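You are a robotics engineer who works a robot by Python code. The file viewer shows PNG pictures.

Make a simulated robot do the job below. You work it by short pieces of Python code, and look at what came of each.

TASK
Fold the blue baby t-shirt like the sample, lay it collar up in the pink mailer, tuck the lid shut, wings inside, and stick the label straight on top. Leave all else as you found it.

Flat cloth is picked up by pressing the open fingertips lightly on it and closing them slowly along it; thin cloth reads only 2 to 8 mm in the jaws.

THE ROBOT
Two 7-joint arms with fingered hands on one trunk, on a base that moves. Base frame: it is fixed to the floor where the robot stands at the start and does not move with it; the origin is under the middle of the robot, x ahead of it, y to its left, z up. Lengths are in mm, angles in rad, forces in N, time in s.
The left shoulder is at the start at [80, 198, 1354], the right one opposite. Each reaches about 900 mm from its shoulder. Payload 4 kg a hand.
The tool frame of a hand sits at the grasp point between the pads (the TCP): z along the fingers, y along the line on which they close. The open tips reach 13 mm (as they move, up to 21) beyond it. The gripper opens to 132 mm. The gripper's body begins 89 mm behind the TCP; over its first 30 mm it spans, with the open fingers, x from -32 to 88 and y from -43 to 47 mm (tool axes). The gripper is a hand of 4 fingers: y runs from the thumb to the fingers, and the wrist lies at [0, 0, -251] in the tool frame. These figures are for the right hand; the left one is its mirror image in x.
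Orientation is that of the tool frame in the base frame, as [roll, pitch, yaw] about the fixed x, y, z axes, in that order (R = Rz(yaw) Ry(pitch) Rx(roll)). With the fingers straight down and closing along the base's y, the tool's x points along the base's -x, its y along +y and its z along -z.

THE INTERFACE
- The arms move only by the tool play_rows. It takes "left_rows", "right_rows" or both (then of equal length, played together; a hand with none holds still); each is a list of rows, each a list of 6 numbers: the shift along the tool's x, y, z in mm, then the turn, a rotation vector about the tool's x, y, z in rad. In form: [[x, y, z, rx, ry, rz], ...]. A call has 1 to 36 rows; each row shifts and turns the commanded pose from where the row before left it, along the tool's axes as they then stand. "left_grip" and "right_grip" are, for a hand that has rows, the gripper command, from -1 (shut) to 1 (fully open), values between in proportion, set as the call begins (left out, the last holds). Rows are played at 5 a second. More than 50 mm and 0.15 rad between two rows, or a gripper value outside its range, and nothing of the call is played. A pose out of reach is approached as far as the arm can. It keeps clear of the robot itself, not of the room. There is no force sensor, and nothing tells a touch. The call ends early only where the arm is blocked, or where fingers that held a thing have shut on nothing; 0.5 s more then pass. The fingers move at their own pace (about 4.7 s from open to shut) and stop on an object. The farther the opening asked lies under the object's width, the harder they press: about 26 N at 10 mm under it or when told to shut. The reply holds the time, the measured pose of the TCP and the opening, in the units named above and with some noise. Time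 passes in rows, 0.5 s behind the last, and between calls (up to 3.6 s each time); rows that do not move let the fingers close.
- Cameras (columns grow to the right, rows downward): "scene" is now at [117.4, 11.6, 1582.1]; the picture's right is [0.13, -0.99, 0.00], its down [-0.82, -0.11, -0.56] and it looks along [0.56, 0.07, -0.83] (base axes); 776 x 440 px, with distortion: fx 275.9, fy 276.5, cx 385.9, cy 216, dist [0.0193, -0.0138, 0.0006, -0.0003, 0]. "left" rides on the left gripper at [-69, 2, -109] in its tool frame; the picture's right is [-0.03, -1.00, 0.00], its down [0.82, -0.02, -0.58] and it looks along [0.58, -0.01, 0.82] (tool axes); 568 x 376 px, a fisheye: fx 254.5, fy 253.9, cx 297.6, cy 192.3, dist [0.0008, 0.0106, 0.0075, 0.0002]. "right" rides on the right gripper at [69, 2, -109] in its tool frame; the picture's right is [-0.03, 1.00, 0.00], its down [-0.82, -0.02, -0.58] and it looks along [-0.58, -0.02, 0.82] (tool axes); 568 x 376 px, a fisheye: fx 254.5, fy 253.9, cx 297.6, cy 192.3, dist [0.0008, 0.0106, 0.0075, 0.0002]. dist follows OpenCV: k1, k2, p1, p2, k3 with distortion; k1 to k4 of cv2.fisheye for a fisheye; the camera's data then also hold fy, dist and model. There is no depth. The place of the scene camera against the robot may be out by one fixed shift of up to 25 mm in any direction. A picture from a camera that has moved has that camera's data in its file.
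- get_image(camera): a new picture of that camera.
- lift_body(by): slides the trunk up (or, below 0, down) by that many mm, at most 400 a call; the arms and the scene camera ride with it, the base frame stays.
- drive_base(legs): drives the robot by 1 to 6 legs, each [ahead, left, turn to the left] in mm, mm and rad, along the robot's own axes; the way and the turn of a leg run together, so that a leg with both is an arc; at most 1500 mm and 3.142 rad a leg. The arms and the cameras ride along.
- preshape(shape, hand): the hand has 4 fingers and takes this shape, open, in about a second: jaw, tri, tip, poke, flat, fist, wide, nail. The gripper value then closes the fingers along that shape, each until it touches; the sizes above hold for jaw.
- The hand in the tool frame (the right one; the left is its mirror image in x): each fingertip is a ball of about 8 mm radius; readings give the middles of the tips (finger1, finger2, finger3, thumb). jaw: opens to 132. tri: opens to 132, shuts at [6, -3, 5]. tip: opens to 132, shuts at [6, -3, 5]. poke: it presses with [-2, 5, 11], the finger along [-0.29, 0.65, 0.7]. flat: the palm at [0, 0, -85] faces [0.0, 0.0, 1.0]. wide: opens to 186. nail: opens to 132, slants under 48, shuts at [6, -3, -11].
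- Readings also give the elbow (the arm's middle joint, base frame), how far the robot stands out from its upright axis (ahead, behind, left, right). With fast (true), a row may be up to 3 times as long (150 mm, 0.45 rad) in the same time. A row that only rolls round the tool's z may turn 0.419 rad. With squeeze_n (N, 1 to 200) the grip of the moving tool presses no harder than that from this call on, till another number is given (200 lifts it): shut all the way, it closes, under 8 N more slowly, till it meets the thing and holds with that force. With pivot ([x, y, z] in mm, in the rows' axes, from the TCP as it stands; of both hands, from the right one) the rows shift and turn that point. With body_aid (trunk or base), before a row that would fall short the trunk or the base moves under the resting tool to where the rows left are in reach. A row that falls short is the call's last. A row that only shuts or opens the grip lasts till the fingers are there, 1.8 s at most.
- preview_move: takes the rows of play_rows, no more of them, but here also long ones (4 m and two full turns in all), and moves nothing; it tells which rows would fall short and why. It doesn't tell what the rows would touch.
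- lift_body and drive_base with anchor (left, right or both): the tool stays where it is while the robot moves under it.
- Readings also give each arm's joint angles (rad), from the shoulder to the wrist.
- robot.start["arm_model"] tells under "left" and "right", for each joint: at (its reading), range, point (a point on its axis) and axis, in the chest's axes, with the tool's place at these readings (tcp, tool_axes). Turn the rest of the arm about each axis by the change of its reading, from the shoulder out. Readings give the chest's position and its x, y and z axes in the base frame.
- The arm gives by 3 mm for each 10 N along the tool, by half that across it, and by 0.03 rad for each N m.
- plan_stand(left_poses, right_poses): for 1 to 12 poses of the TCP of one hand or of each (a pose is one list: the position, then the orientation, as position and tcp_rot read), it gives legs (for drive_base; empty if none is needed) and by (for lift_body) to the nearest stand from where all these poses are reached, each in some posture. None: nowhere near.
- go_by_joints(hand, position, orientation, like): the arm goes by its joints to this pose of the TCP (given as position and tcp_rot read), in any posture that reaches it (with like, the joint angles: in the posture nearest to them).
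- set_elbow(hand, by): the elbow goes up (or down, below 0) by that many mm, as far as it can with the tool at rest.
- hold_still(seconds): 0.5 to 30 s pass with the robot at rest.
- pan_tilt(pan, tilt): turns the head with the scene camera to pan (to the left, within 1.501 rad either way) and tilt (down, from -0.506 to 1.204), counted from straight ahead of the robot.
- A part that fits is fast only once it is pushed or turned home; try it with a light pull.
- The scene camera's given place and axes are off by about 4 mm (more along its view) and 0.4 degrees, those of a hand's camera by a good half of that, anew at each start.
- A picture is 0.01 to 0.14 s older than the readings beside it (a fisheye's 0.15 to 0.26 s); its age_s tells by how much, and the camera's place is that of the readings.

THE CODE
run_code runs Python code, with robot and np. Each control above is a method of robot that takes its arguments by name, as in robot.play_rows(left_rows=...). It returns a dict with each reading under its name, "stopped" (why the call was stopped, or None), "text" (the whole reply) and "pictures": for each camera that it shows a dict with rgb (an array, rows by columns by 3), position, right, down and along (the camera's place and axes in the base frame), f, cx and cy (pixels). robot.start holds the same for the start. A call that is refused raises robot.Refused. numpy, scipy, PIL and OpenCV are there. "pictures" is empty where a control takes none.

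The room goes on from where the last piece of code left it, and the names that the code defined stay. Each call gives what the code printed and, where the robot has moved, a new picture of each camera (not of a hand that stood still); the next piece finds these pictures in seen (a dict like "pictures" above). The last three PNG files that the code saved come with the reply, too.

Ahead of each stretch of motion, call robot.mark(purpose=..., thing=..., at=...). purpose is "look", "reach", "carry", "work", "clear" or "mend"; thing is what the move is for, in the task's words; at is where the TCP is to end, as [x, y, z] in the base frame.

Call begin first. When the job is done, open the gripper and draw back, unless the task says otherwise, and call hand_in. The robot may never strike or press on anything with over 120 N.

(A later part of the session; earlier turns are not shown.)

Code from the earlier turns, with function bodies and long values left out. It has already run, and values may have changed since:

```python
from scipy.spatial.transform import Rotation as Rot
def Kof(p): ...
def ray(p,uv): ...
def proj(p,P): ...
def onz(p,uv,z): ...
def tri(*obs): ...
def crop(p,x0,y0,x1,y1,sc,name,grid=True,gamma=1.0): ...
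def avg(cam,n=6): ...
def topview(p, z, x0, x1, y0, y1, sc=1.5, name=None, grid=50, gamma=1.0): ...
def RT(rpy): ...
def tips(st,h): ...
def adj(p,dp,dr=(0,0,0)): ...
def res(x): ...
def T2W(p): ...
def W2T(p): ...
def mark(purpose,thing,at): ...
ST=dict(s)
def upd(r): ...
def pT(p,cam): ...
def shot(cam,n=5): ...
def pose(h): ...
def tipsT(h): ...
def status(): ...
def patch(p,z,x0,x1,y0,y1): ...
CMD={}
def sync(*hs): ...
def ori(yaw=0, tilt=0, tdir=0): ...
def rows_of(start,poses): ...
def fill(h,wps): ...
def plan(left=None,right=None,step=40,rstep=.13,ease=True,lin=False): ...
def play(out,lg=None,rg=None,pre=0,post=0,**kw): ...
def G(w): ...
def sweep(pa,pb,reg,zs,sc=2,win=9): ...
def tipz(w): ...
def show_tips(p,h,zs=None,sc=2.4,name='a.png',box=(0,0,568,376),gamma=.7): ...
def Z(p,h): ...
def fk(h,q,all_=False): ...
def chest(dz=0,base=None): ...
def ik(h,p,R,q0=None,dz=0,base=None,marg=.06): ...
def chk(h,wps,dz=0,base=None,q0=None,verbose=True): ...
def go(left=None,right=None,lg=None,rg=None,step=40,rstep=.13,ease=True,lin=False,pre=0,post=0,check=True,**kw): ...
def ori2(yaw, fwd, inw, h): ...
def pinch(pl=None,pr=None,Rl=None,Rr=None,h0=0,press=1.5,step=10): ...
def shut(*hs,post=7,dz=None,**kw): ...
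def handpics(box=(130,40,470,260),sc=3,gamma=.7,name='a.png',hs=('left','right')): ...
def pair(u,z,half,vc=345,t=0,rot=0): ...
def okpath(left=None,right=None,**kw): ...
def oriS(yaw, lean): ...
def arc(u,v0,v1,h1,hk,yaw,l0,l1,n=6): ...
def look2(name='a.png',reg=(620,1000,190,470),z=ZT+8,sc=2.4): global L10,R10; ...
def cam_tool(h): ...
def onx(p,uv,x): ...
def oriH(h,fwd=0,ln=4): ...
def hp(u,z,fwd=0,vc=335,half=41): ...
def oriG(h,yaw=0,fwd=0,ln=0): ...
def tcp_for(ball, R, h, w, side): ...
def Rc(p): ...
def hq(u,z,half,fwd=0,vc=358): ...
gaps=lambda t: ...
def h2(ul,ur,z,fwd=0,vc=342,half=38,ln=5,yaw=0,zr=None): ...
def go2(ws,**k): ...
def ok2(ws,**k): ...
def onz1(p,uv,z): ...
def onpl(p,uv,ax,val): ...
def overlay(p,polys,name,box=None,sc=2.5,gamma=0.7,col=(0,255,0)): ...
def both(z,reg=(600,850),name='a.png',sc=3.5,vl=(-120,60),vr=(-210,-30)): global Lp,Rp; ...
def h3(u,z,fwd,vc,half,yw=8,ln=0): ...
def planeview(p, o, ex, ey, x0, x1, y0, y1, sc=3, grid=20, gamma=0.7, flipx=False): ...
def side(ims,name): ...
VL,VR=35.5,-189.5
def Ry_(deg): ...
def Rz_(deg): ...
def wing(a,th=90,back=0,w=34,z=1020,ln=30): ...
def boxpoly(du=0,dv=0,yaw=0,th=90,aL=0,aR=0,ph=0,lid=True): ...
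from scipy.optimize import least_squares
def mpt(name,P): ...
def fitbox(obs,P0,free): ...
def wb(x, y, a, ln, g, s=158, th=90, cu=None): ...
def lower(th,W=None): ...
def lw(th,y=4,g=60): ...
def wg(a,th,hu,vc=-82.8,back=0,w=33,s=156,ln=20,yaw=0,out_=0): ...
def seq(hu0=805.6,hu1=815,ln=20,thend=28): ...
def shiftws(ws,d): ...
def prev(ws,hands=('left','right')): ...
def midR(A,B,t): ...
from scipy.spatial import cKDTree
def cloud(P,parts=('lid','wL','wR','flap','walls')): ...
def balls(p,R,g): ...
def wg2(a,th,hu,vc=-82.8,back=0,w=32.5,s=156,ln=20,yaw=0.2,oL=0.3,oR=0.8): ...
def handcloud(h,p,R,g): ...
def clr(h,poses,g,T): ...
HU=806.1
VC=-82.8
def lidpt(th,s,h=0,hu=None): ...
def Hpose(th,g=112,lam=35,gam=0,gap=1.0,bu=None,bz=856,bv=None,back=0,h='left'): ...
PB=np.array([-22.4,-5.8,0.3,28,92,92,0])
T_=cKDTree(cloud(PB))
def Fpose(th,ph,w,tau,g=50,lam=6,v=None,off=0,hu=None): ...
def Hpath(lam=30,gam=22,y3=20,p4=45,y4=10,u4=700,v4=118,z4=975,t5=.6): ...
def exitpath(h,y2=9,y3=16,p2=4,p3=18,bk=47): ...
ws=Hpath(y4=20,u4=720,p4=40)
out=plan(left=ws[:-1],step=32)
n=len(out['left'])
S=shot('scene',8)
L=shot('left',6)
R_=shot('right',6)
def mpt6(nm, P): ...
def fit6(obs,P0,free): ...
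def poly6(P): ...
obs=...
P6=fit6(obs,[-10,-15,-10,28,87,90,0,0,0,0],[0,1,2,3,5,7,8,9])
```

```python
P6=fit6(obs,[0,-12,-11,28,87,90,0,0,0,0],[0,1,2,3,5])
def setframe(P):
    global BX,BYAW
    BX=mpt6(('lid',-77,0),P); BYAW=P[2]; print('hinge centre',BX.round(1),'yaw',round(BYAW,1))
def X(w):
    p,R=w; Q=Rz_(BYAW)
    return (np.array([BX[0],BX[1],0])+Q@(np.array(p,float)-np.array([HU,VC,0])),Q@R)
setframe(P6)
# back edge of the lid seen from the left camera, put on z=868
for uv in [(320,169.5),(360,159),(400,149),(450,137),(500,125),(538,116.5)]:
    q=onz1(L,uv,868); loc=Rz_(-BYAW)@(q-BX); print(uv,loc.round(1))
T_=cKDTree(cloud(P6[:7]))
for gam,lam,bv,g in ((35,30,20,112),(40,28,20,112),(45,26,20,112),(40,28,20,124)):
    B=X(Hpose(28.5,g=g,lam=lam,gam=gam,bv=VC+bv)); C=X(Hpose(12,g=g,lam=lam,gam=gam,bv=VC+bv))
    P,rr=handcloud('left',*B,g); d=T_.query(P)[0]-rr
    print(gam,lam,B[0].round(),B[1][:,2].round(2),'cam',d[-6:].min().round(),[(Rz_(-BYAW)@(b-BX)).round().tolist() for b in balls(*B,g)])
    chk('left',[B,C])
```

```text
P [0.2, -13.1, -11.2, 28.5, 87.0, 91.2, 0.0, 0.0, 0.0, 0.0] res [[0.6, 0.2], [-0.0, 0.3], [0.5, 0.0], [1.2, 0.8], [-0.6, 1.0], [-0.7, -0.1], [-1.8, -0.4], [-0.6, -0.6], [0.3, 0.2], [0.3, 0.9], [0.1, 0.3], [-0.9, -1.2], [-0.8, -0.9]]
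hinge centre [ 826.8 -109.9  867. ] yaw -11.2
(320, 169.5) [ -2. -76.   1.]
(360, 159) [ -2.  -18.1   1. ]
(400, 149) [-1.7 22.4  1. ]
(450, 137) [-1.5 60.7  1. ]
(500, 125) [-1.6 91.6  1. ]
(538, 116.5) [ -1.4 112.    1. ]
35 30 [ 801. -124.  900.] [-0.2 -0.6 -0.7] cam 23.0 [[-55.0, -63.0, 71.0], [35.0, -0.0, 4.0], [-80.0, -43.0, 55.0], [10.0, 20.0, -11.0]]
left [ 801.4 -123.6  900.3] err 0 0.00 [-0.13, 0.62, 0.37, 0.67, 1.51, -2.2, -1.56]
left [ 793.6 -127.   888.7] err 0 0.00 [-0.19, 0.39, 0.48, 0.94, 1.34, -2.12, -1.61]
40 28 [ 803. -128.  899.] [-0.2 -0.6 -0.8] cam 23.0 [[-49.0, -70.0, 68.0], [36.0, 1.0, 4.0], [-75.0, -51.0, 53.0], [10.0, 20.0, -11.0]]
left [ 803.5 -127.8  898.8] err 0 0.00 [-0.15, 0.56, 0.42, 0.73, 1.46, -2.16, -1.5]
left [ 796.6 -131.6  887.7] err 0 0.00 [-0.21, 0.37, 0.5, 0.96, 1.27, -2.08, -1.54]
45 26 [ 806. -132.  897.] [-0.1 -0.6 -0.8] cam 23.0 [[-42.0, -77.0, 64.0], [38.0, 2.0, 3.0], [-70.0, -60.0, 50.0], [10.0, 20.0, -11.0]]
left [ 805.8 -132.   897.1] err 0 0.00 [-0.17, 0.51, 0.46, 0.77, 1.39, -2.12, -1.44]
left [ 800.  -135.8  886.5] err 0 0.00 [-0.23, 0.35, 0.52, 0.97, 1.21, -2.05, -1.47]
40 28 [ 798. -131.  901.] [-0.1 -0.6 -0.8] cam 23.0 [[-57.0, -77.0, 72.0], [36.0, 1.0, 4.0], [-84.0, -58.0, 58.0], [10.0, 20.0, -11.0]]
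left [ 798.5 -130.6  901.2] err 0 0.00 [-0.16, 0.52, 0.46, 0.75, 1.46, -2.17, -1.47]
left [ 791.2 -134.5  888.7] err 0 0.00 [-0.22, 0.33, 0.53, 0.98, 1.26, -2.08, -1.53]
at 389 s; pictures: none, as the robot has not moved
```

```python
HK=dict(g=120,lam=30,gam=33,bv=VC+16,bu=HU+8.2)
B=X(Hpose(28.5,**HK))
Q=Rz_(BYAW)
w1=(B[0]+Q@np.array([3,18,27.]),midR(CMD['left'][1],B[1],.6)); w2=(B[0]+Q@np.array([4,5,11.]),B[1])
out=plan(left=[w1,w2,B],step=9)
print(clr('left',out['left'],120,T_))
for p,R in out['left']: print((Rz_(-BYAW)@(balls(p,R,120)[3]-BX)).round(1), end=' ')
print(okpath(left=[w1,w2,B])[1][:100])
```

```text
[4, 8, 10, 10, 6, 3, 1, -1]
[-4.  50.  15.8] [ 3.6 43.7 15.9] [ 8.9 37.6 15.6] [11.1 31.6 14.6] [12.  25.7  8.2] [12.2 21.1  0.2] [10.1 17.5 -7.2] [  8.2  16.  -11. ] every row is in reach
left fingertips at the last pose, as now bent (base frame): [[716.0, -214.0, 9
at 389 s; pictures: scene
```

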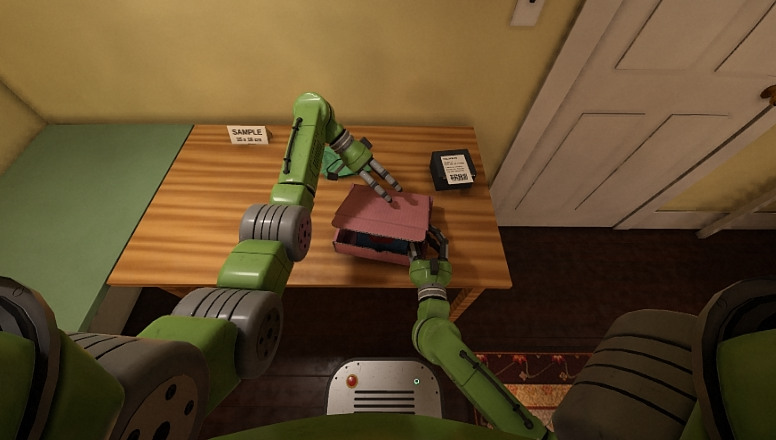

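```python
mark('reach','lid and back wall of the pink mailer',B[0])
r=play(out,lg=G(120))
L=shot('left',5); S=shot('scene',5)
overlay(L,poly6(P6),'l.png',sc=1.8,gamma=.7); overlay(S,poly6(P6),'s.png',box=(300,150,480,300),sc=5)
print([(Rz_(-BYAW)@(b-BX)).round(1).tolist() for b in tipsT('left')])
```

```text
left [ 796.4 -127.6  902.8] err [ 1.1 -0.5  0.1] rot err 0.006 w 119.3
[[-88.1, -48.7, 59.5], [-62.4, -68.1, 75.1], [34.7, -6.2, 4.7], [9.5, 14.7, -11.5]]
at 392 s; pictures: scene, left, l.png, s.png
```

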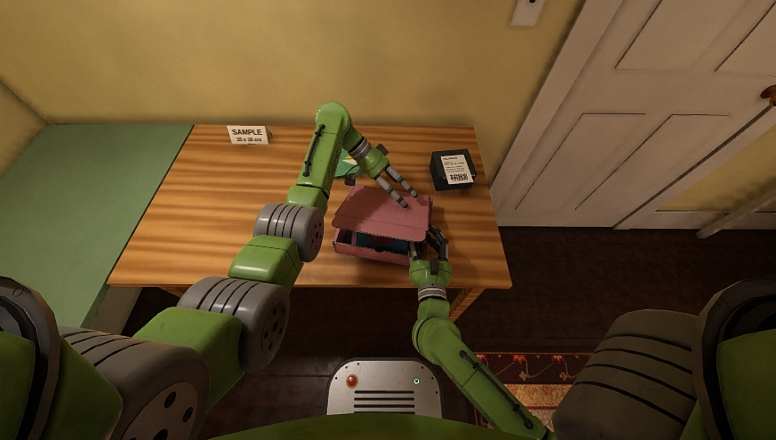

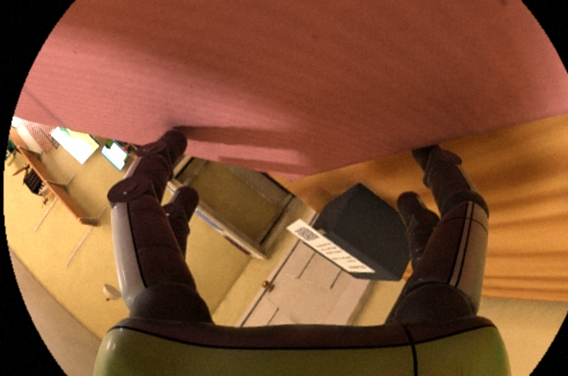

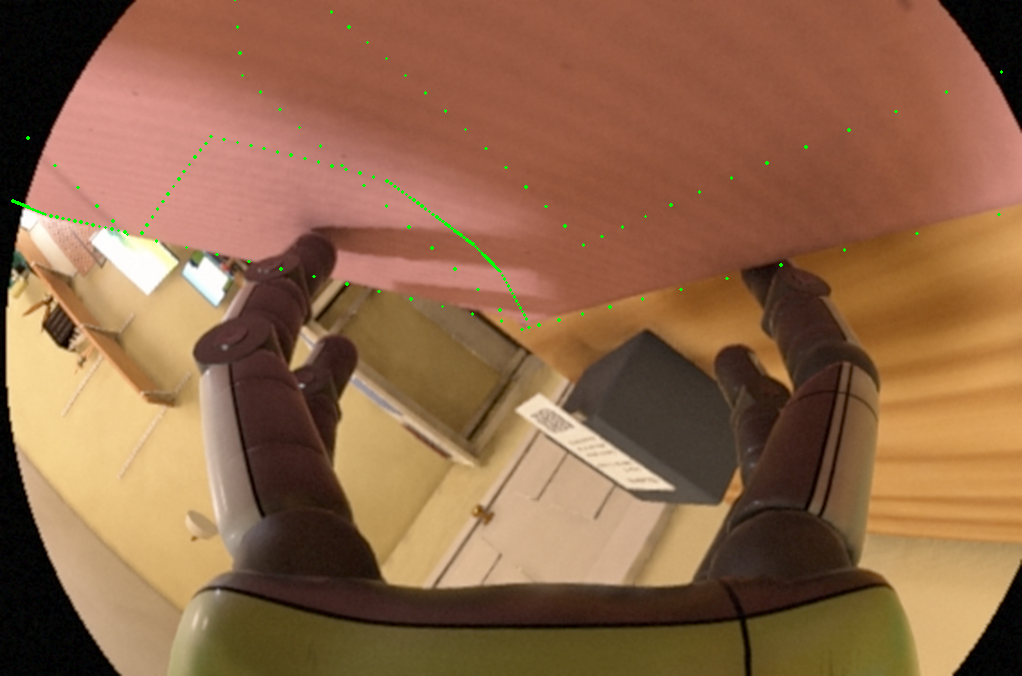

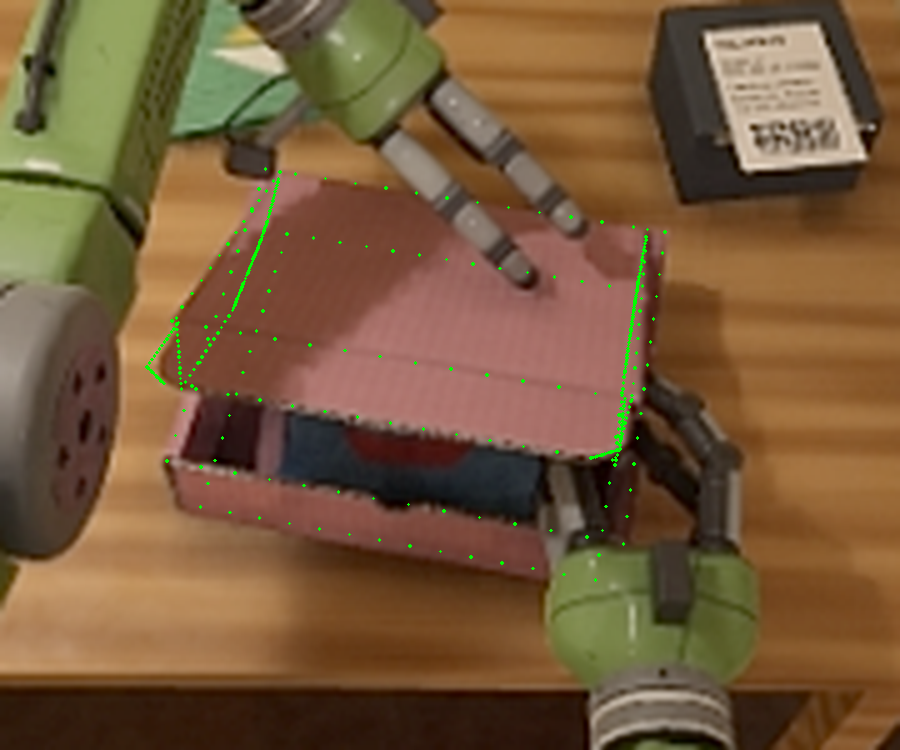

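```python
sync('right')
def exitR(y2=2,y3=10):
    p,R=CMD['right']; Q=Rz_(BYAW)
    w1=(p+Q@np.array([-47,0,4.]),Rz_(-3)@R)
    w2=(p+Q@np.array([-51,-46,4.]),Rz_(-9-y2)@Ry_(4)@R)
    w3=(p+Q@np.array([-30,-104,22.]),Rz_(-9-y3)@Ry_(18)@R)
    return [w1,w2,w3]
FP=[(28.5,0,48,14),(28,20,44,17),(27.3,45,39.5,24),(25,70,36.5,31),(22,90,34.5,37),(19,106,33,42),(13,104,33,44)]
def FX(f,off=0,lam=0): return X(Fpose(*f,lam=lam,v=VC+6,off=off,hu=HU-1))
e=exitR(); F0=FX(FP[0],off=16)
wsR=e+[(np.array([622,-268,1010.]),midR(e[-1][1],F0[1],.4)),(np.array([628,-165,1035.]),midR(e[-1][1],F0[1],.85)),F0]
out=plan(right=wsR,step=32)['right']; print(len(out)); print(clr('right',out,24,T_)); print(clr('right',out,50,T_))
LC=handcloud('left',*CMD['left'],120); TL=cKDTree(LC[0]); print(np.array(clr('right',out+[FX(f) for f in FP],50,TL))-12)
print(okpath(right=wsR+[FX(f) for f in FP])[1][:400].split('\n')[0])
chk('right',wsR+[FX(f) for f in FP]); print(ST['left_elbow'])
```

```text
22
[11, 20, 21, 32, 43, 47, 44, 43, 44, 46, 48, 50, 49, 45, 41, 36, 31, 30, 30, 29, 27, 26]
[17, 24, 17, 29, 38, 42, 40, 39, 40, 41, 44, 45, 43, 39, 35, 29, 23, 22, 22, 20, 18, 17]
[ 69  94 108 121 135 135 134 132 131 132 133 134 134 134 134 127 116 106  97  81  72  66  62  60  57  53  49  46  52]
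every row is in reach
right [ 608.  -183.8  914.8] err 0 0.00 [-1.07, -0.69, 0.13, 2.08, 1.32, 1.34, 2.82]
right [ 595.1 -228.2  914.8] err 0 0.00 [-1.06, -0.75, 0.15, 2.15, 1.34, 1.52, 2.72]
right [ 604.4 -289.1  932.8] err 0 0.00 [-0.64, -0.83, 0.27, 2.33, 1.79, 1.38, 2.34]
right [ 622. -268. 1010.] err 0 0.00 [-0.18, -0.91, 0.81, 2.35, 2.43, 1.75, 0.78]
right [ 628. -165. 1035.] err 0 0.00 [-0.45, -0.82, 1.6, 1.55, 1.9, 2.61, -0.28]
right [ 658.   -70.2 1018.8] err 0 0.00 [-0.64, -0.36, 1.56, 1.0, 1.74, 2.76, -0.47]
right [ 650.5  -68.7 1004.7] err 0 0.00 [-0.65, -0.38, 1.51, 1.07, 1.75, 2.74, -0.44]
right [644.5 -67.6 989.1] err 0 0.00 [-0.69, -0.41, 1.41, 1.21, 1.77, 2.66, -0.36]
right [643.2 -67.3 972. ] err 0 0.00 [-0.76, -0.43, 1.23, 1.41, 1.79, 2.5, -0.21]
right [645.3 -67.7 952.1] err 0 0.00 [-0.82, -0.44, 1.06, 1.55, 1.82, 2.31, -0.03]
right [649.6 -68.6 935.9] err 0 0.00 [-0.87, -0.44, 0.93, 1.62, 1.83, 2.15, 0.12]
right [654.3 -69.5 924.2] err 0 0.00 [-0.9, -0.44, 0.85, 1.65, 1.83, 2.02, 0.24]
right [650.1 -68.7 904.4] err 0 0.00 [-0.93, -0.45, 0.78, 1.65, 1.83, 1.94, 0.35]
[555.0, 19.0, 1099.0]
at 392 s; pictures: scene
```

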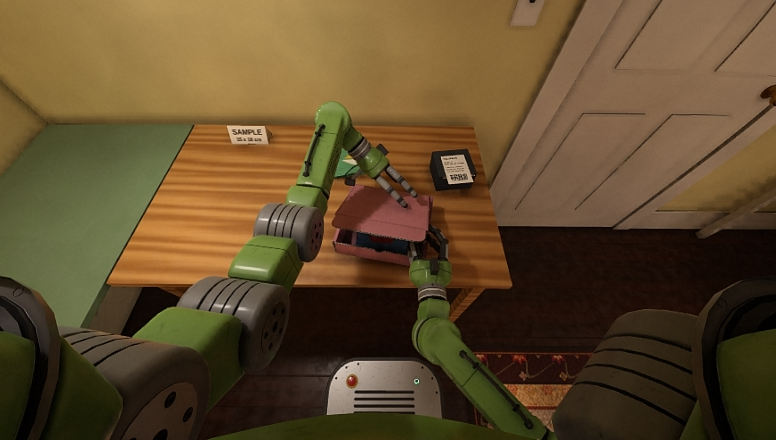

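```python
def armpts(h,q):
    c,C=chest(); P,Q,pts,axs=fk(h,np.array(q),True)
    return np.array([c+C@p for p in pts]+[c+C@P])
def segs(A,n=12): return np.vstack([np.linspace(a,b,n) for a,b in zip(A[:-1],A[1:])])
AL=armpts('left',ST['left_joint angles']); print(AL.round())
def armgap(wps,q0):
    q=q0;o=[]
    for p,R in wps:
        q,a,b=ik('right',p,R,q); A=armpts('right',q)
        A[-1]=p-89*R[:,2]
        d=cKDTree(segs(AL[:-1])).query(segs(A))[0].min(); o.append(int(d))
    return o,A
q0=[-0.64,-0.36,1.56,1.0,1.74,2.76,-0.47]
o,A=armgap([FX(f) for f in FP],q0); print(o); print(A.round())
def FX(f,off=0,lam=8,dv=-8):
    p,R=Fpose(*f,lam=0,v=VC+dv,off=off,hu=HU-1)
    bl=balls(p,R,50); m=bl[np.argsort(bl[:,0])[:2]].mean(0)
    a=np.radians(f[1]-f[0]); nrm=np.array([-np.sin(a),0,np.cos(a)])
    Qn=Rot.from_rotvec(nrm*np.radians(-lam*np.clip((f[1]-f[0])/60,0,1))).as_matrix()
    return X((m+Qn@(p-m),Qn@R))
for lam in (0,8,-8):
    o,A=armgap([FX(f,lam=lam) for f in FP],q0); print(lam,o,FX(FP[-2],lam=lam)[1][:,2].round(2))
```

```text
[[ 295.  111. 1394.]
 [ 295.  111. 1294.]
 [ 391.   98. 1157.]
 [ 551.   75. 1099.]
 [ 650.   61. 1071.]
 [ 855.   32. 1089.]
 [ 838.  -12. 1037.]
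 [ 796. -127.  904.]]
[128, 126, 125, 123, 121, 119, 123]
[[ 295. -284. 1394.]
 [ 295. -284. 1294.]
 [ 251. -343. 1143.]
 [ 304. -271.  996.]
 [ 366. -188. 1002.]
 [ 479.  -35. 1085.]
 [ 526.  -44. 1035.]
 [ 589.  -57.  968.]]
0 [142, 140, 139, 137, 135, 133, 136] [ 0.7 -0.1 -0.7]
8 [142, 140, 140, 145, 154, 161, 165] [ 0.7 -0.  -0.7]
-8 [142, 140, 138, 129, 114, 105, 109] [ 0.6 -0.2 -0.7]
at 392 s; pictures: none, as the robot has not moved
```

```python
mark('clear','right wing of the pink mailer',e[0][0])
r=play({'right':[CMD['right']]*4},rg=G(27))
print(ST['right_width'])
R_=shot('right',4); S=shot('scene',4); L=shot('left',4)
overlay(R_,poly6(P6),'r.png',sc=1.8,gamma=.55); overlay(S,poly6(P6),'s.png',box=(300,150,480,300),sc=5); overlay(L,poly6(P6),'l.png',sc=1.8,gamma=.7)
```

```text
right [ 654.1 -193.2  910.8] err [ 0.  -0.2  0. ] rot err 0.004 w 26.5
26.5
at 394 s; pictures: scene, right, r.png, s.png, l.png
```

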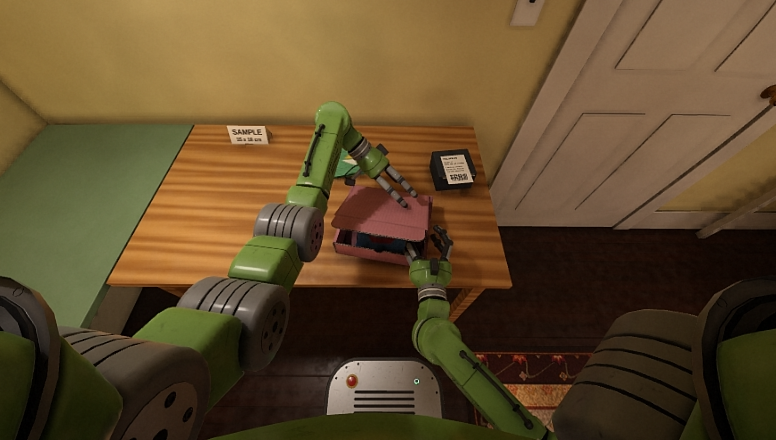

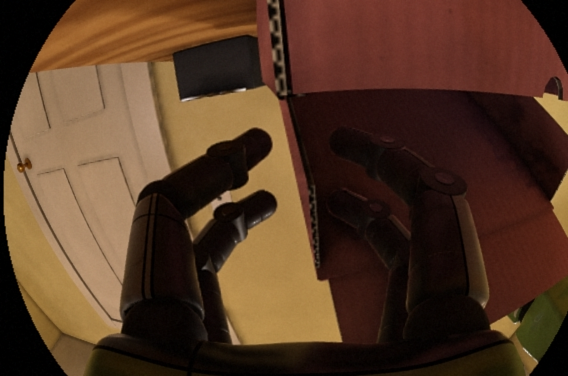

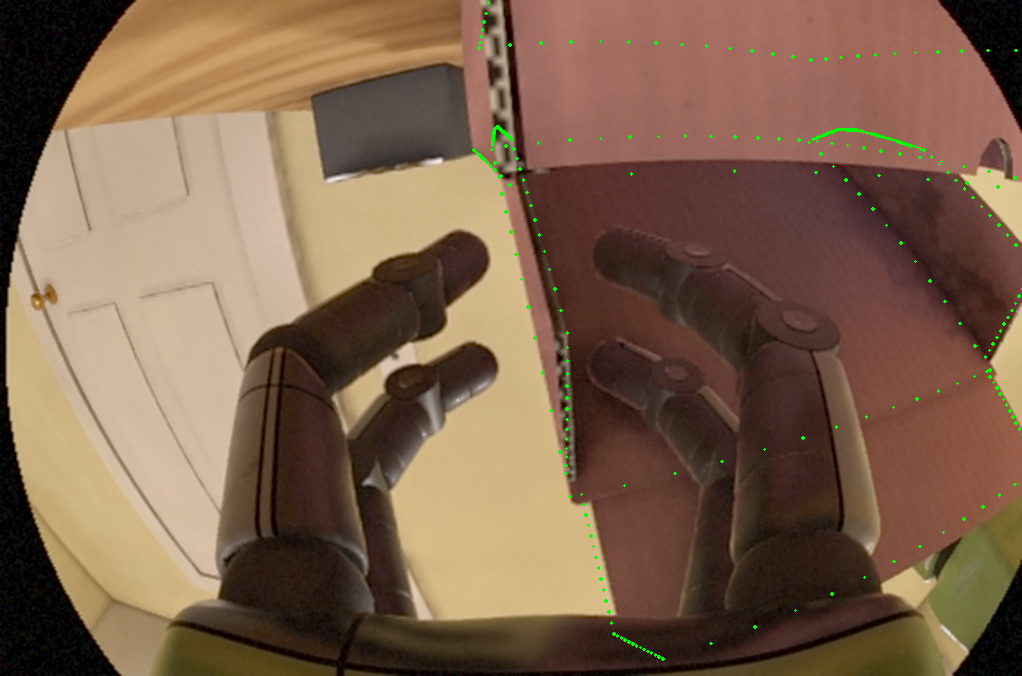

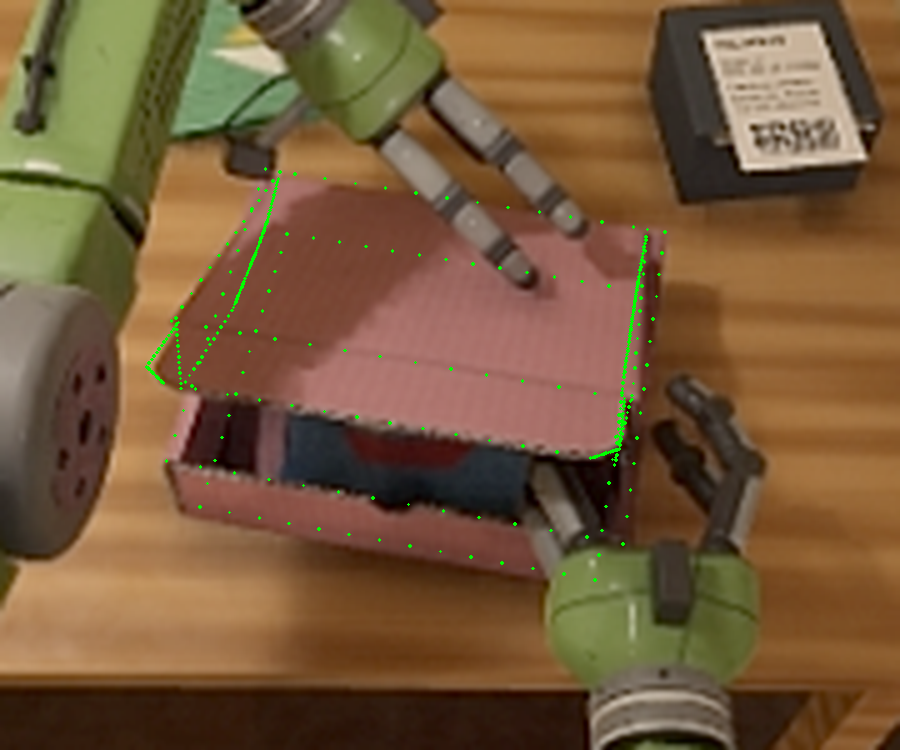

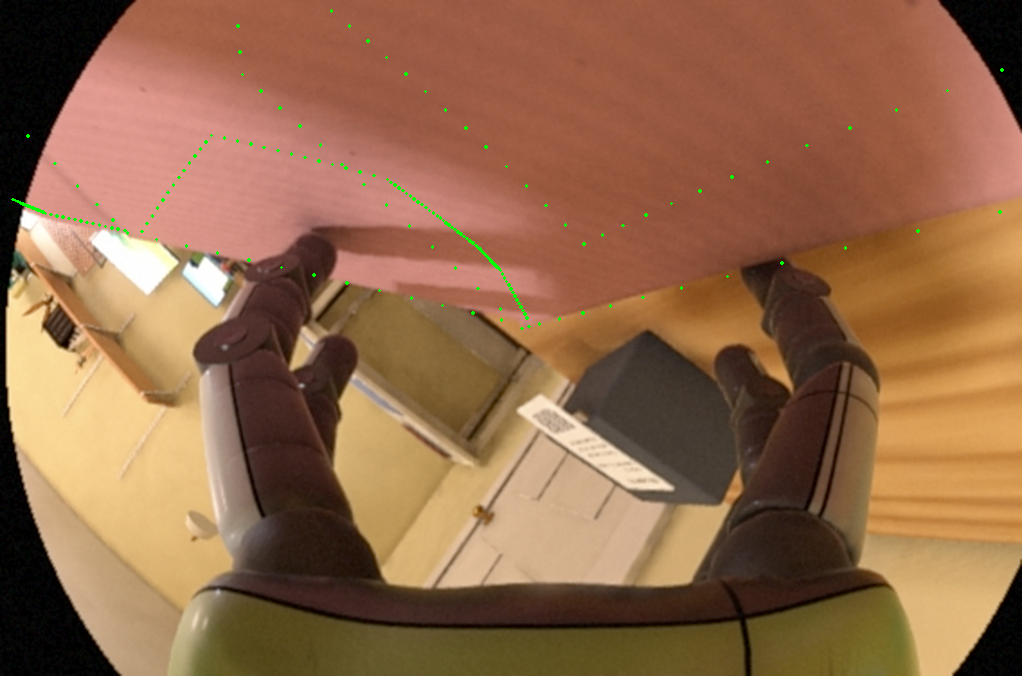

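```python
def FX(f,off=0,lam=5,dv=-8):
    p,R=Fpose(*f,lam=0,v=VC+dv,off=off,hu=HU-1)
    bl=balls(p,R,50); m=bl[np.argsort(bl[:,0])[:2]].mean(0)
    a=np.radians(f[1]-f[0]); nrm=np.array([-np.sin(a),0,np.cos(a)])
    Qn=Rot.from_rotvec(nrm*np.radians(-lam*np.clip((f[1]-f[0])/60,0,1))).as_matrix()
    return X((m+Qn@(p-m),Qn@R))
e=exitR(); F0=FX(FP[0],off=14)
wsR=e+[(np.array([622,-272,1010.]),midR(e[-1][1],F0[1],.4)),(np.array([630,-172,1037.]),midR(e[-1][1],F0[1],.85)),F0]
mark('reach','tuck flap of the pink mailer',F0[0])
r=go(right=wsR,rg=G(50),step=30)
R_=shot('right',5); S=shot('scene',5); L=shot('left',4)
overlay(R_,poly6(P6),'r.png',sc=1.8,gamma=.7); overlay(S,poly6(P6),'s.png',box=(300,150,480,300),sc=5); overlay(L,poly6(P6),'l.png',sc=1.8,gamma=.7)
status()
```

```text
right [ 653.8  -82.6 1017.4] err [-0.6  1.2  0.4] rot err 0.004 w 49.7
left [ 796.9 -127.4  903.1] x [0.56, -0.71, 0.43] z [-0.24, -0.64, -0.73] w 119.3 jaw q [-0.14, 0.64, 0.31, 0.72, 1.55, -2.24, -1.55]
right [ 653.8  -82.6 1017.4] x [-0.19, -0.98, -0.0] z [0.24, -0.05, -0.97] w 49.7 jaw q [-0.62, -0.42, 1.56, 1.09, 1.72, 2.78, -0.51]
base [213.1 -85.7] -0.002 chest z 1297.5 t 398.6
at 399 s; pictures: scene, right, r.png, s.png, l.png
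```

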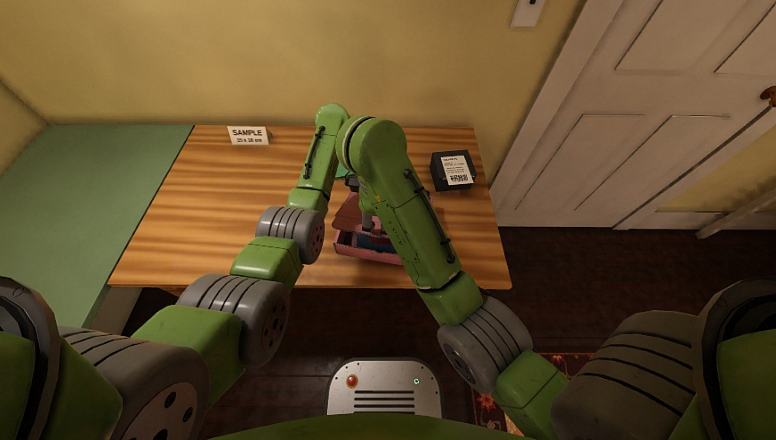

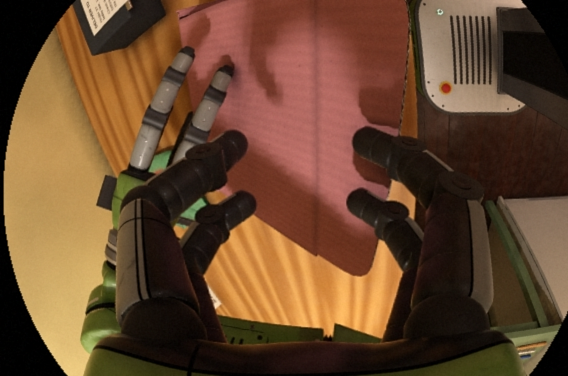

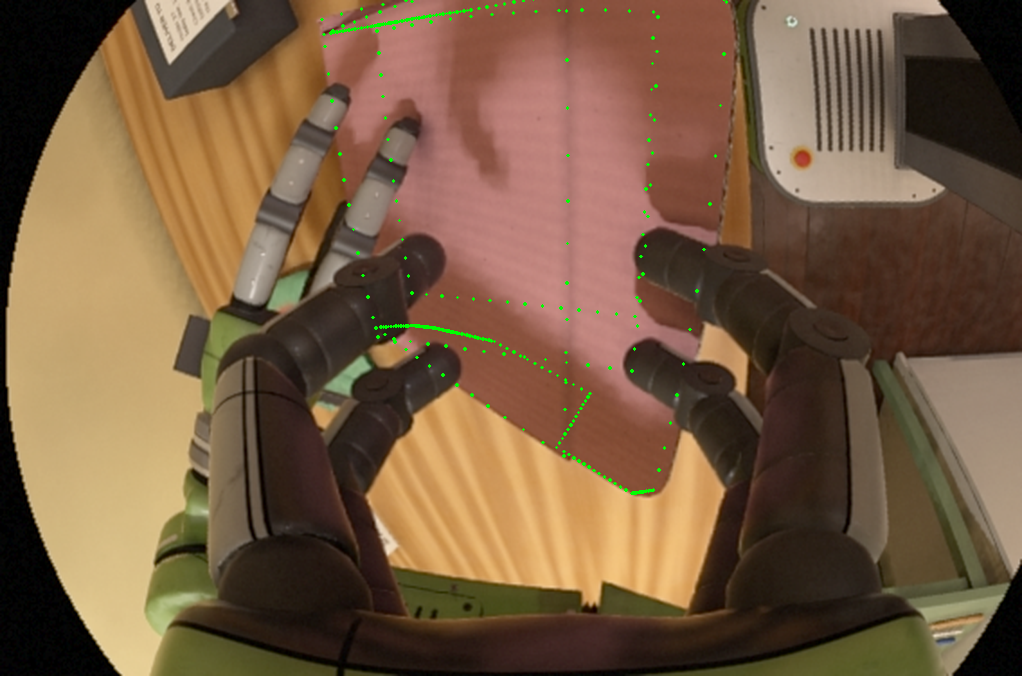

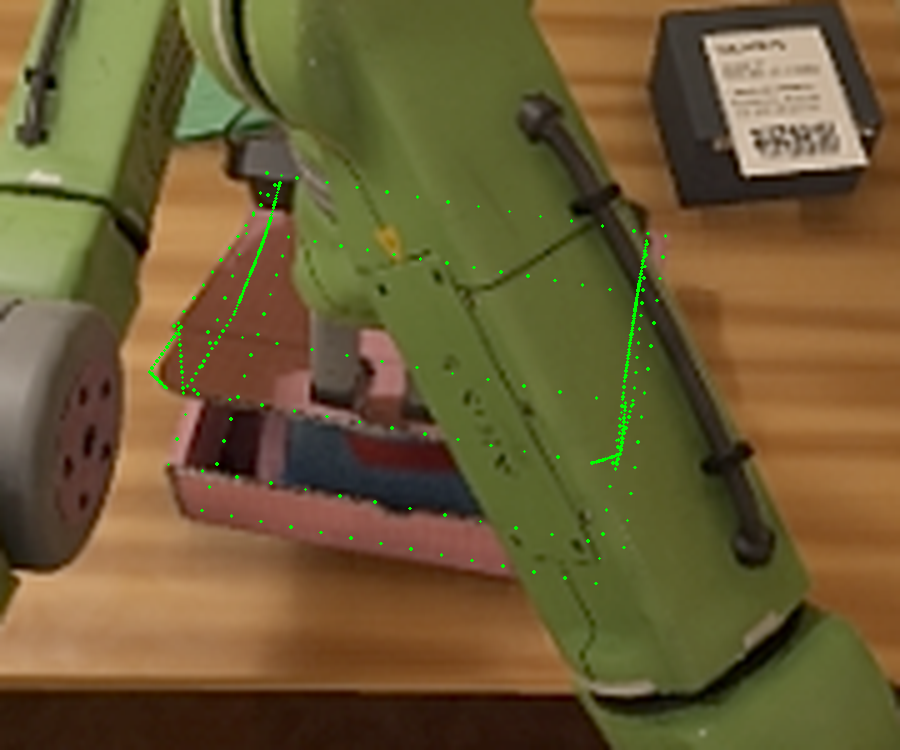

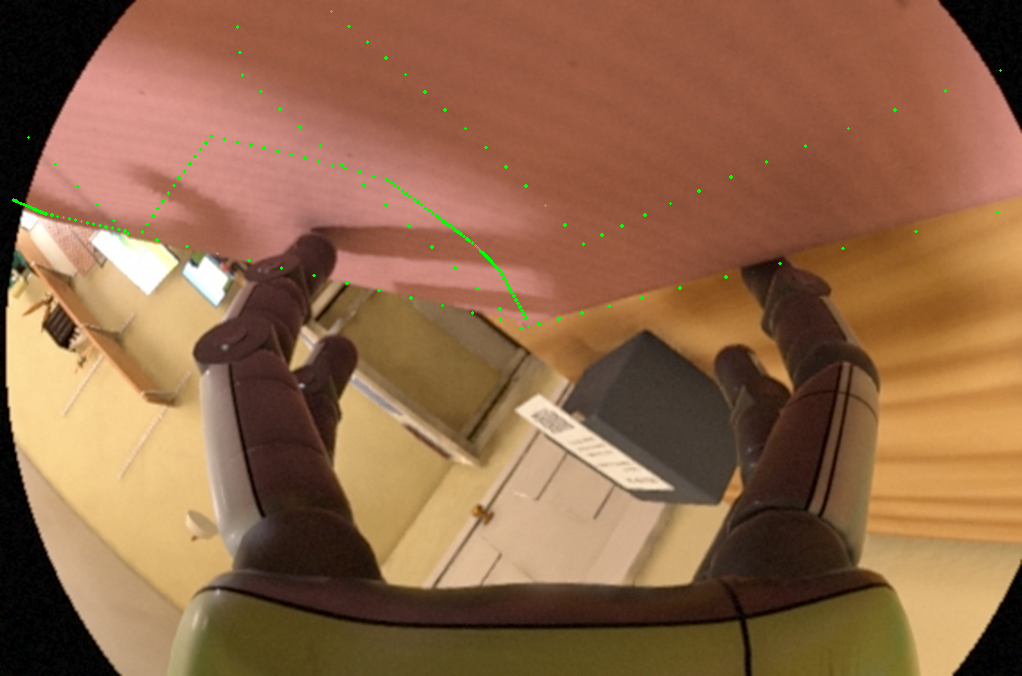

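```python
HK=dict(g=120,lam=30,gam=33,bv=VC+16,bu=HU+5.8)
def HX(th,gap=2.5): return X(Hpose(th,gap=gap,**HK))
def FPi(a,b,n): return [tuple(np.array(a)+(np.array(b)-np.array(a))*t) for t in np.linspace(0,1,n+1)[1:]]
fs=[FP[0]]+FPi(FP[0],FP[1],2)+FPi(FP[1],FP[2],2)
wr=[FX(f) for f in fs]; wl=[HX(f[0]) for f in fs]
mark('work','tuck flap of the pink mailer',wr[-1][0])
r=go(left=wl,right=wr,step=7,rstep=.05)
R_=shot('right',5); S=shot('scene',5); L=shot('left',4)
Pn=P6.copy(); Pn[3]=27.3; Pn[6]=45
overlay(R_,poly6(Pn),'r.png',sc=1.8,gamma=.7); overlay(S,poly6(Pn),'s.png',box=(300,150,480,300),sc=5); overlay(L,poly6(Pn),'l.png',sc=1.8,gamma=.7)
```

```text
left [ 794.8 -126.7  903.7] err [ 1.7 -0.2  0.9] rot err 0.008 w 119.6
right [639.8 -81.7 972.9] err [-0.6  0.2  0.9] rot err 0.003 w 49.7
at 400 s; pictures: scene, right, r.png, s.png, l.png
```

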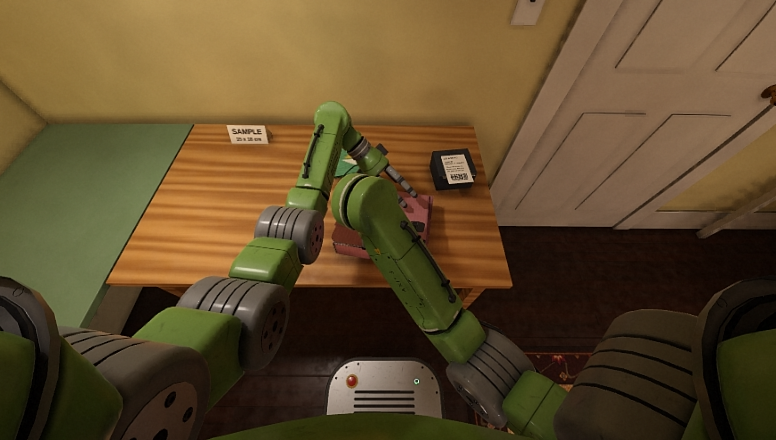

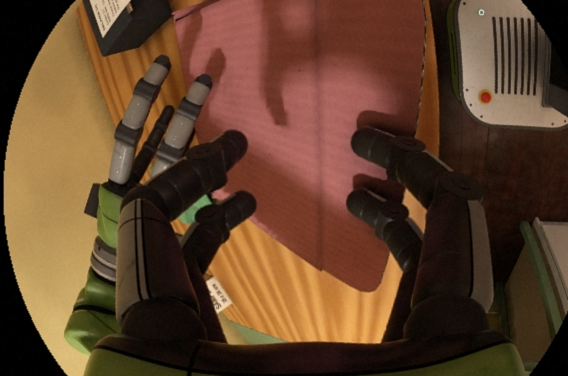

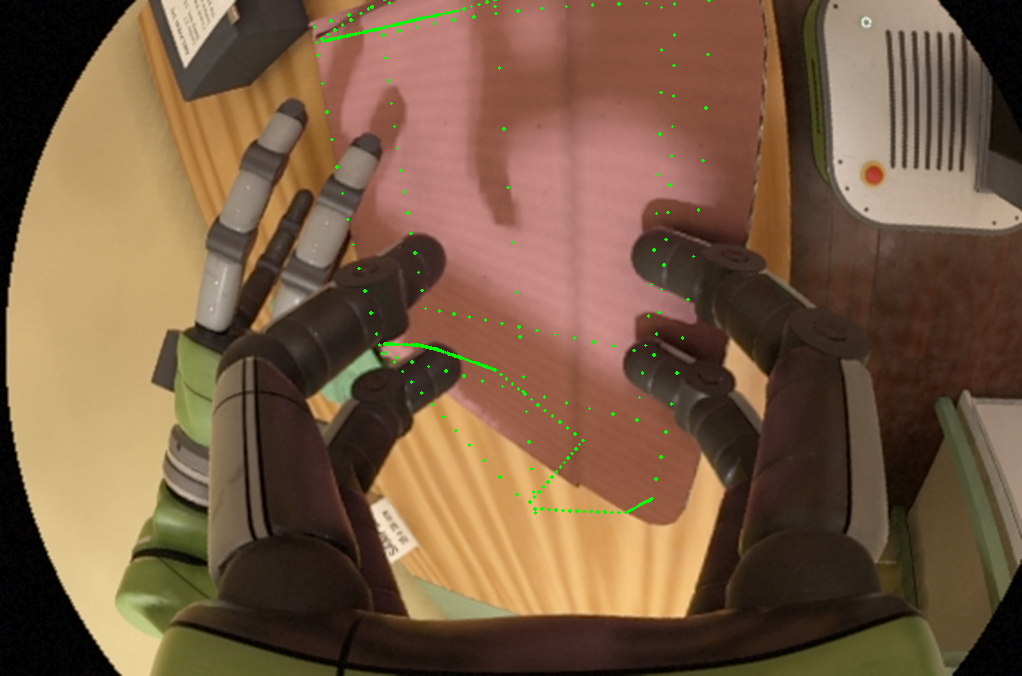

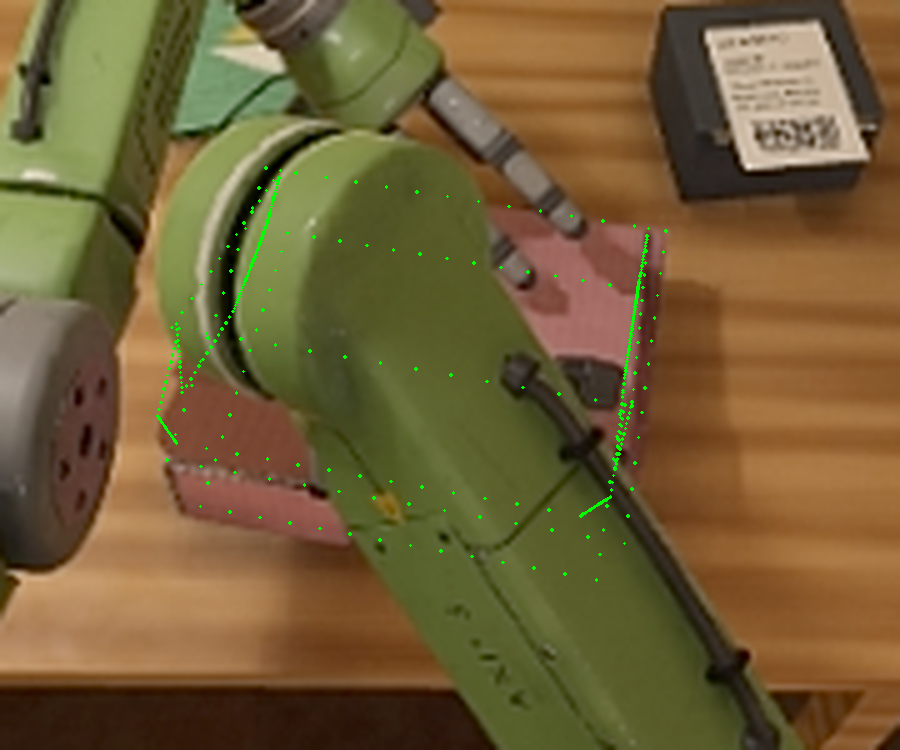

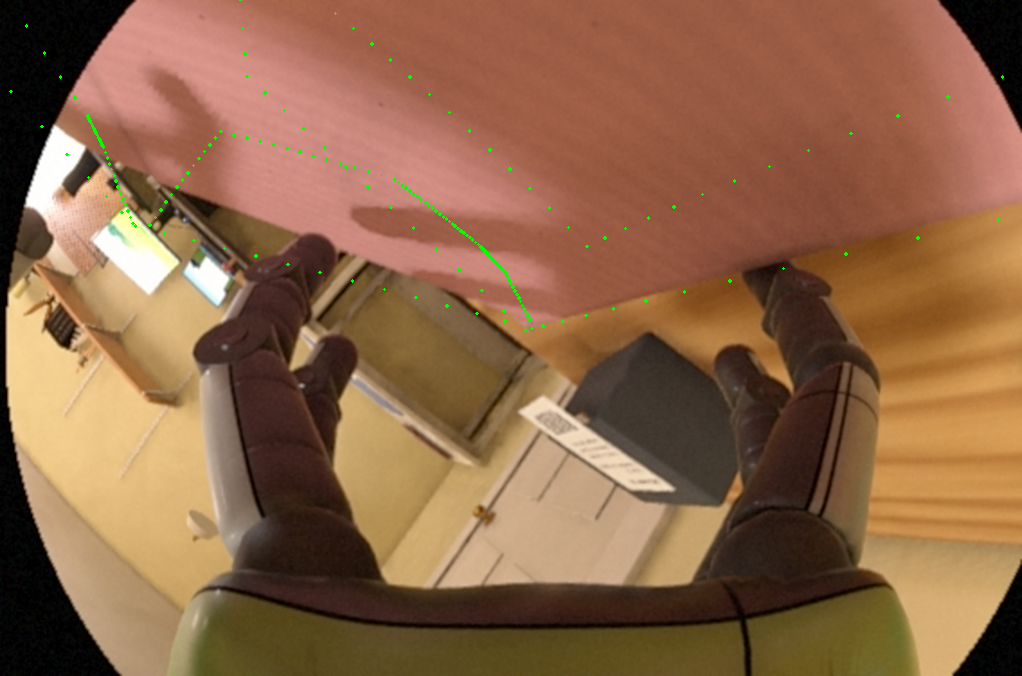

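```python
crop(R_,280,0,470,310,3.4,'r.png',gamma=.7); crop(L,0,20,200,160,5,'l.png',gamma=.7)
def edgeres(p,uvs,a,b):
    A=np.array(proj(p,np.linspace(a,b,200)))
    out=[]
    for uv in uvs:
        i=min(198,np.argmin(np.linalg.norm(A-uv,axis=1))); t=A[i+1]-A[i]; t/=np.linalg.norm(t); d=np.array(uv)-A[i]
        out.append(t[0]*d[1]-t[1]*d[0])
    return out
```

```text
at 400 s; pictures: r.png, l.png
```

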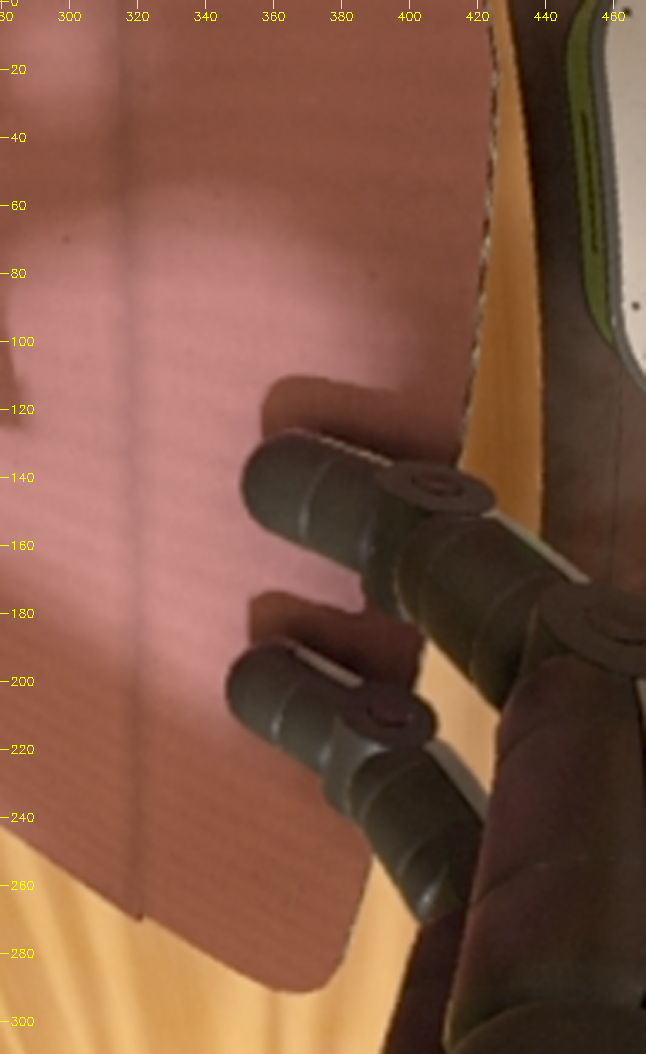

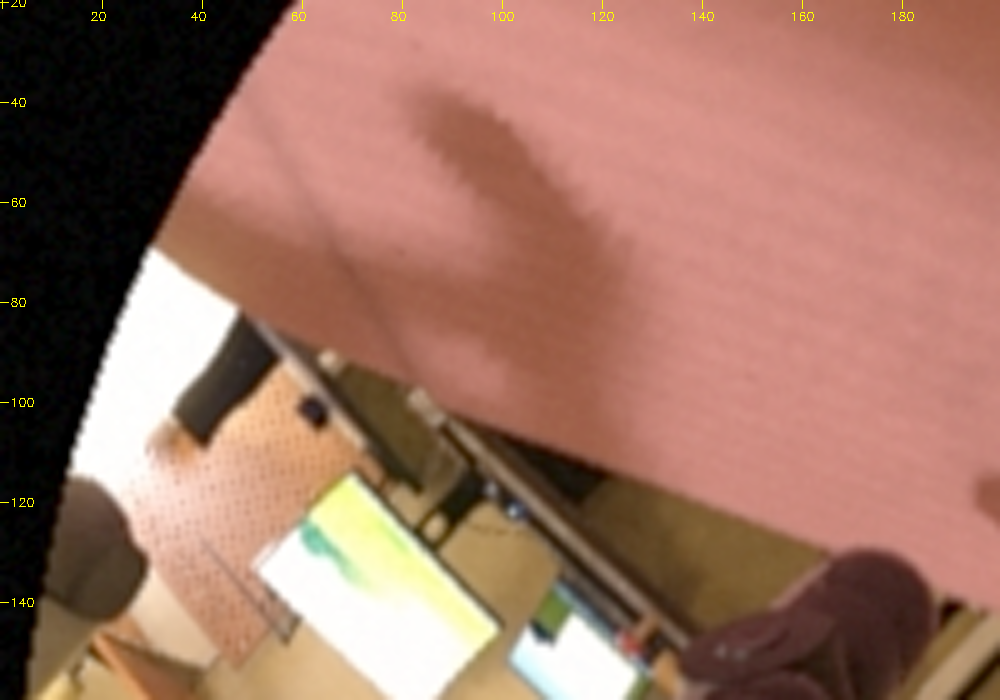

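```python
def fitLF(items,x0,free,base=None):
    # x: du,dv,yaw,th,ph,flaplen,s_crease
    x0=np.array(x0,float)
    def res(y):
        x=x0.copy(); x[free]=y; P=np.array([x[0],x[1],x[2],x[3],87,88,x[4],0,0,0]); o=[]
        t=np.radians(x[3]); up=Rz_(x[2])@np.array([np.sin(t),0,np.cos(t)])*1.5
        for p,kind,uv,off in items:
            uv=np.array(uv,float)+off
            if kind=='creaseL': o+=list(np.array(proj(p,mpt6(('lid',VL,x[6]),P)+up))[0]-uv)
            elif kind=='creaseR': o+=list(np.array(proj(p,mpt6(('lid',VR,x[6]),P)+up))[0]-uv)
            elif kind=='crease': o+=edgeres(p,[uv],mpt6(('lid',VL,x[6]),P)+up,mpt6(('lid',VR,x[6]),P)+up)
            elif kind=='tip': o+=edgeres(p,[uv],mpt6(('flap',32,x[5]),P),mpt6(('flap',-186,x[5]),P))
            elif kind=='flapR': o+=edgeres(p,[uv],mpt6(('flap',-185,0),P),mpt6(('flap',-185,55),P))
            elif kind=='flapL': o+=edgeres(p,[uv],mpt6(('flap',31,0),P),mpt6(('flap',31,55),P))
            elif kind=='lidR': o+=edgeres(p,[uv],mpt6(('lid',VR,0),P)+up,mpt6(('lid',VR,197),P)+up)
            elif kind=='lidL': o+=edgeres(p,[uv],mpt6(('lid',VL,0),P)+up,mpt6(('lid',VL,197),P)+up)
            elif kind=='hinge': o+=edgeres(p,[uv],mpt6(('lid',VL+9,0),P)+[0,0,1],mpt6(('lid',VR-9,0),P)+[0,0,1])
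            elif kind=='ftop': o+=edgeres(p,[uv],mpt6(('box',(627.5,45,866)),P),mpt6(('box',(627.5,-200,866)),P))
            else: o+=list(np.array(proj(p,mpt6(kind,P)))[0]-uv)
        return np.array(o)
    r=least_squares(res,x0[free],diff_step=None,x_scale=1); x=x0.copy(); x[free]=r.x
    print(x.round(1).tolist(),res(r.x).round(1).tolist()); return x
oR=np.array([-3.8,0.]); o0=np.zeros(2)
items=[(R_,'creaseL',(321,270),oR),(R_,'crease',(317,60),oR),(R_,'crease',(319,180),oR),(R_,'tip',(425,20),oR),(R_,'tip',(421,90),oR),(R_,'tip',(386,262),oR),(R_,'flapL',(340,281),oR),
(L,'creaseR',(81.5,96),o0),(L,'crease',(56,50),o0),(L,'lidR',(140,120.5),o0),(L,'flapR',(47,80.5),o0),(L,'flapR',(32,70.5),o0),(L,'hinge',(330,170),o0),(L,'hinge',(500,127),o0)]
x=fitLF(items,[0.2,-13.1,-11.2,21,5,57,197],[0,1,2,3,4,5])
```

```text
[-2.0, -11.0, -11.2, 20.5, 2.0, 56.3, 197.0] [0.1, 2.7, -1.9, -2.3, -0.5, 0.7, -0.3, 0.8, 1.9, 1.9, -2.5, -0.5, -1.8, 1.4, 1.2, 2.2]
at 400 s; pictures: none, as the robot has not moved
```

```python
def intool(p,h,uv,xp):
    pp,R=pose(h); c=R.T@(np.array(p['position'])-pp); q=onz1(p,uv,0.0); d=R.T@(q-np.array(p['position']))
    if d[2]<0: d=-d
    return c+d*(xp-c[0])/d[0]
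print('g50 ball',intool(R_,'right',(364-3.8,141),18).round(1),'dip',intool(R_,'right',(408-3.8,142),27).round(1),'pip',intool(R_,'right',(461-3.8,181),28).round(1))
print('g50 other pair ball',intool(R_,'right',(359-3.8,202),-18).round(1),'dip',intool(R_,'right',(394-3.8,210),-9).round(1))
print('g0 ball',intool(R_,'right',(313-3.8,141),18).round(1),'dip',intool(R_,'right',(356-3.8,141),27).round(1),'pip',intool(R_,'right',(419-3.8,177),28).round(1))
print('g16 ball',intool(R_,'right',(328-3.8,141),18).round(1),'dip',intool(R_,'right',(371-3.8,140),27).round(1),'pip',intool(R_,'right',(434-3.8,178),28).round(1))
crop(R_,100,110,270,300,5,'r.png',gamma=.45)
```

```text
g50 ball [18.  32.3  7.2] dip [ 27.   47.  -13.4] pip [ 28.   54.8 -46.2]
g50 other pair ball [-18.   32.4   3.6] dip [ -9.   46.2 -15.4]
g0 ball [18.   6.4  7.4] dip [ 27.   23.6 -13.4] pip [ 28.   39.3 -43.7]
g16 ball [18.  13.9  7.2] dip [ 27.   30.3 -12.2] pip [ 28.   44.7 -44.3]
at 400 s; pictures: r.png
```

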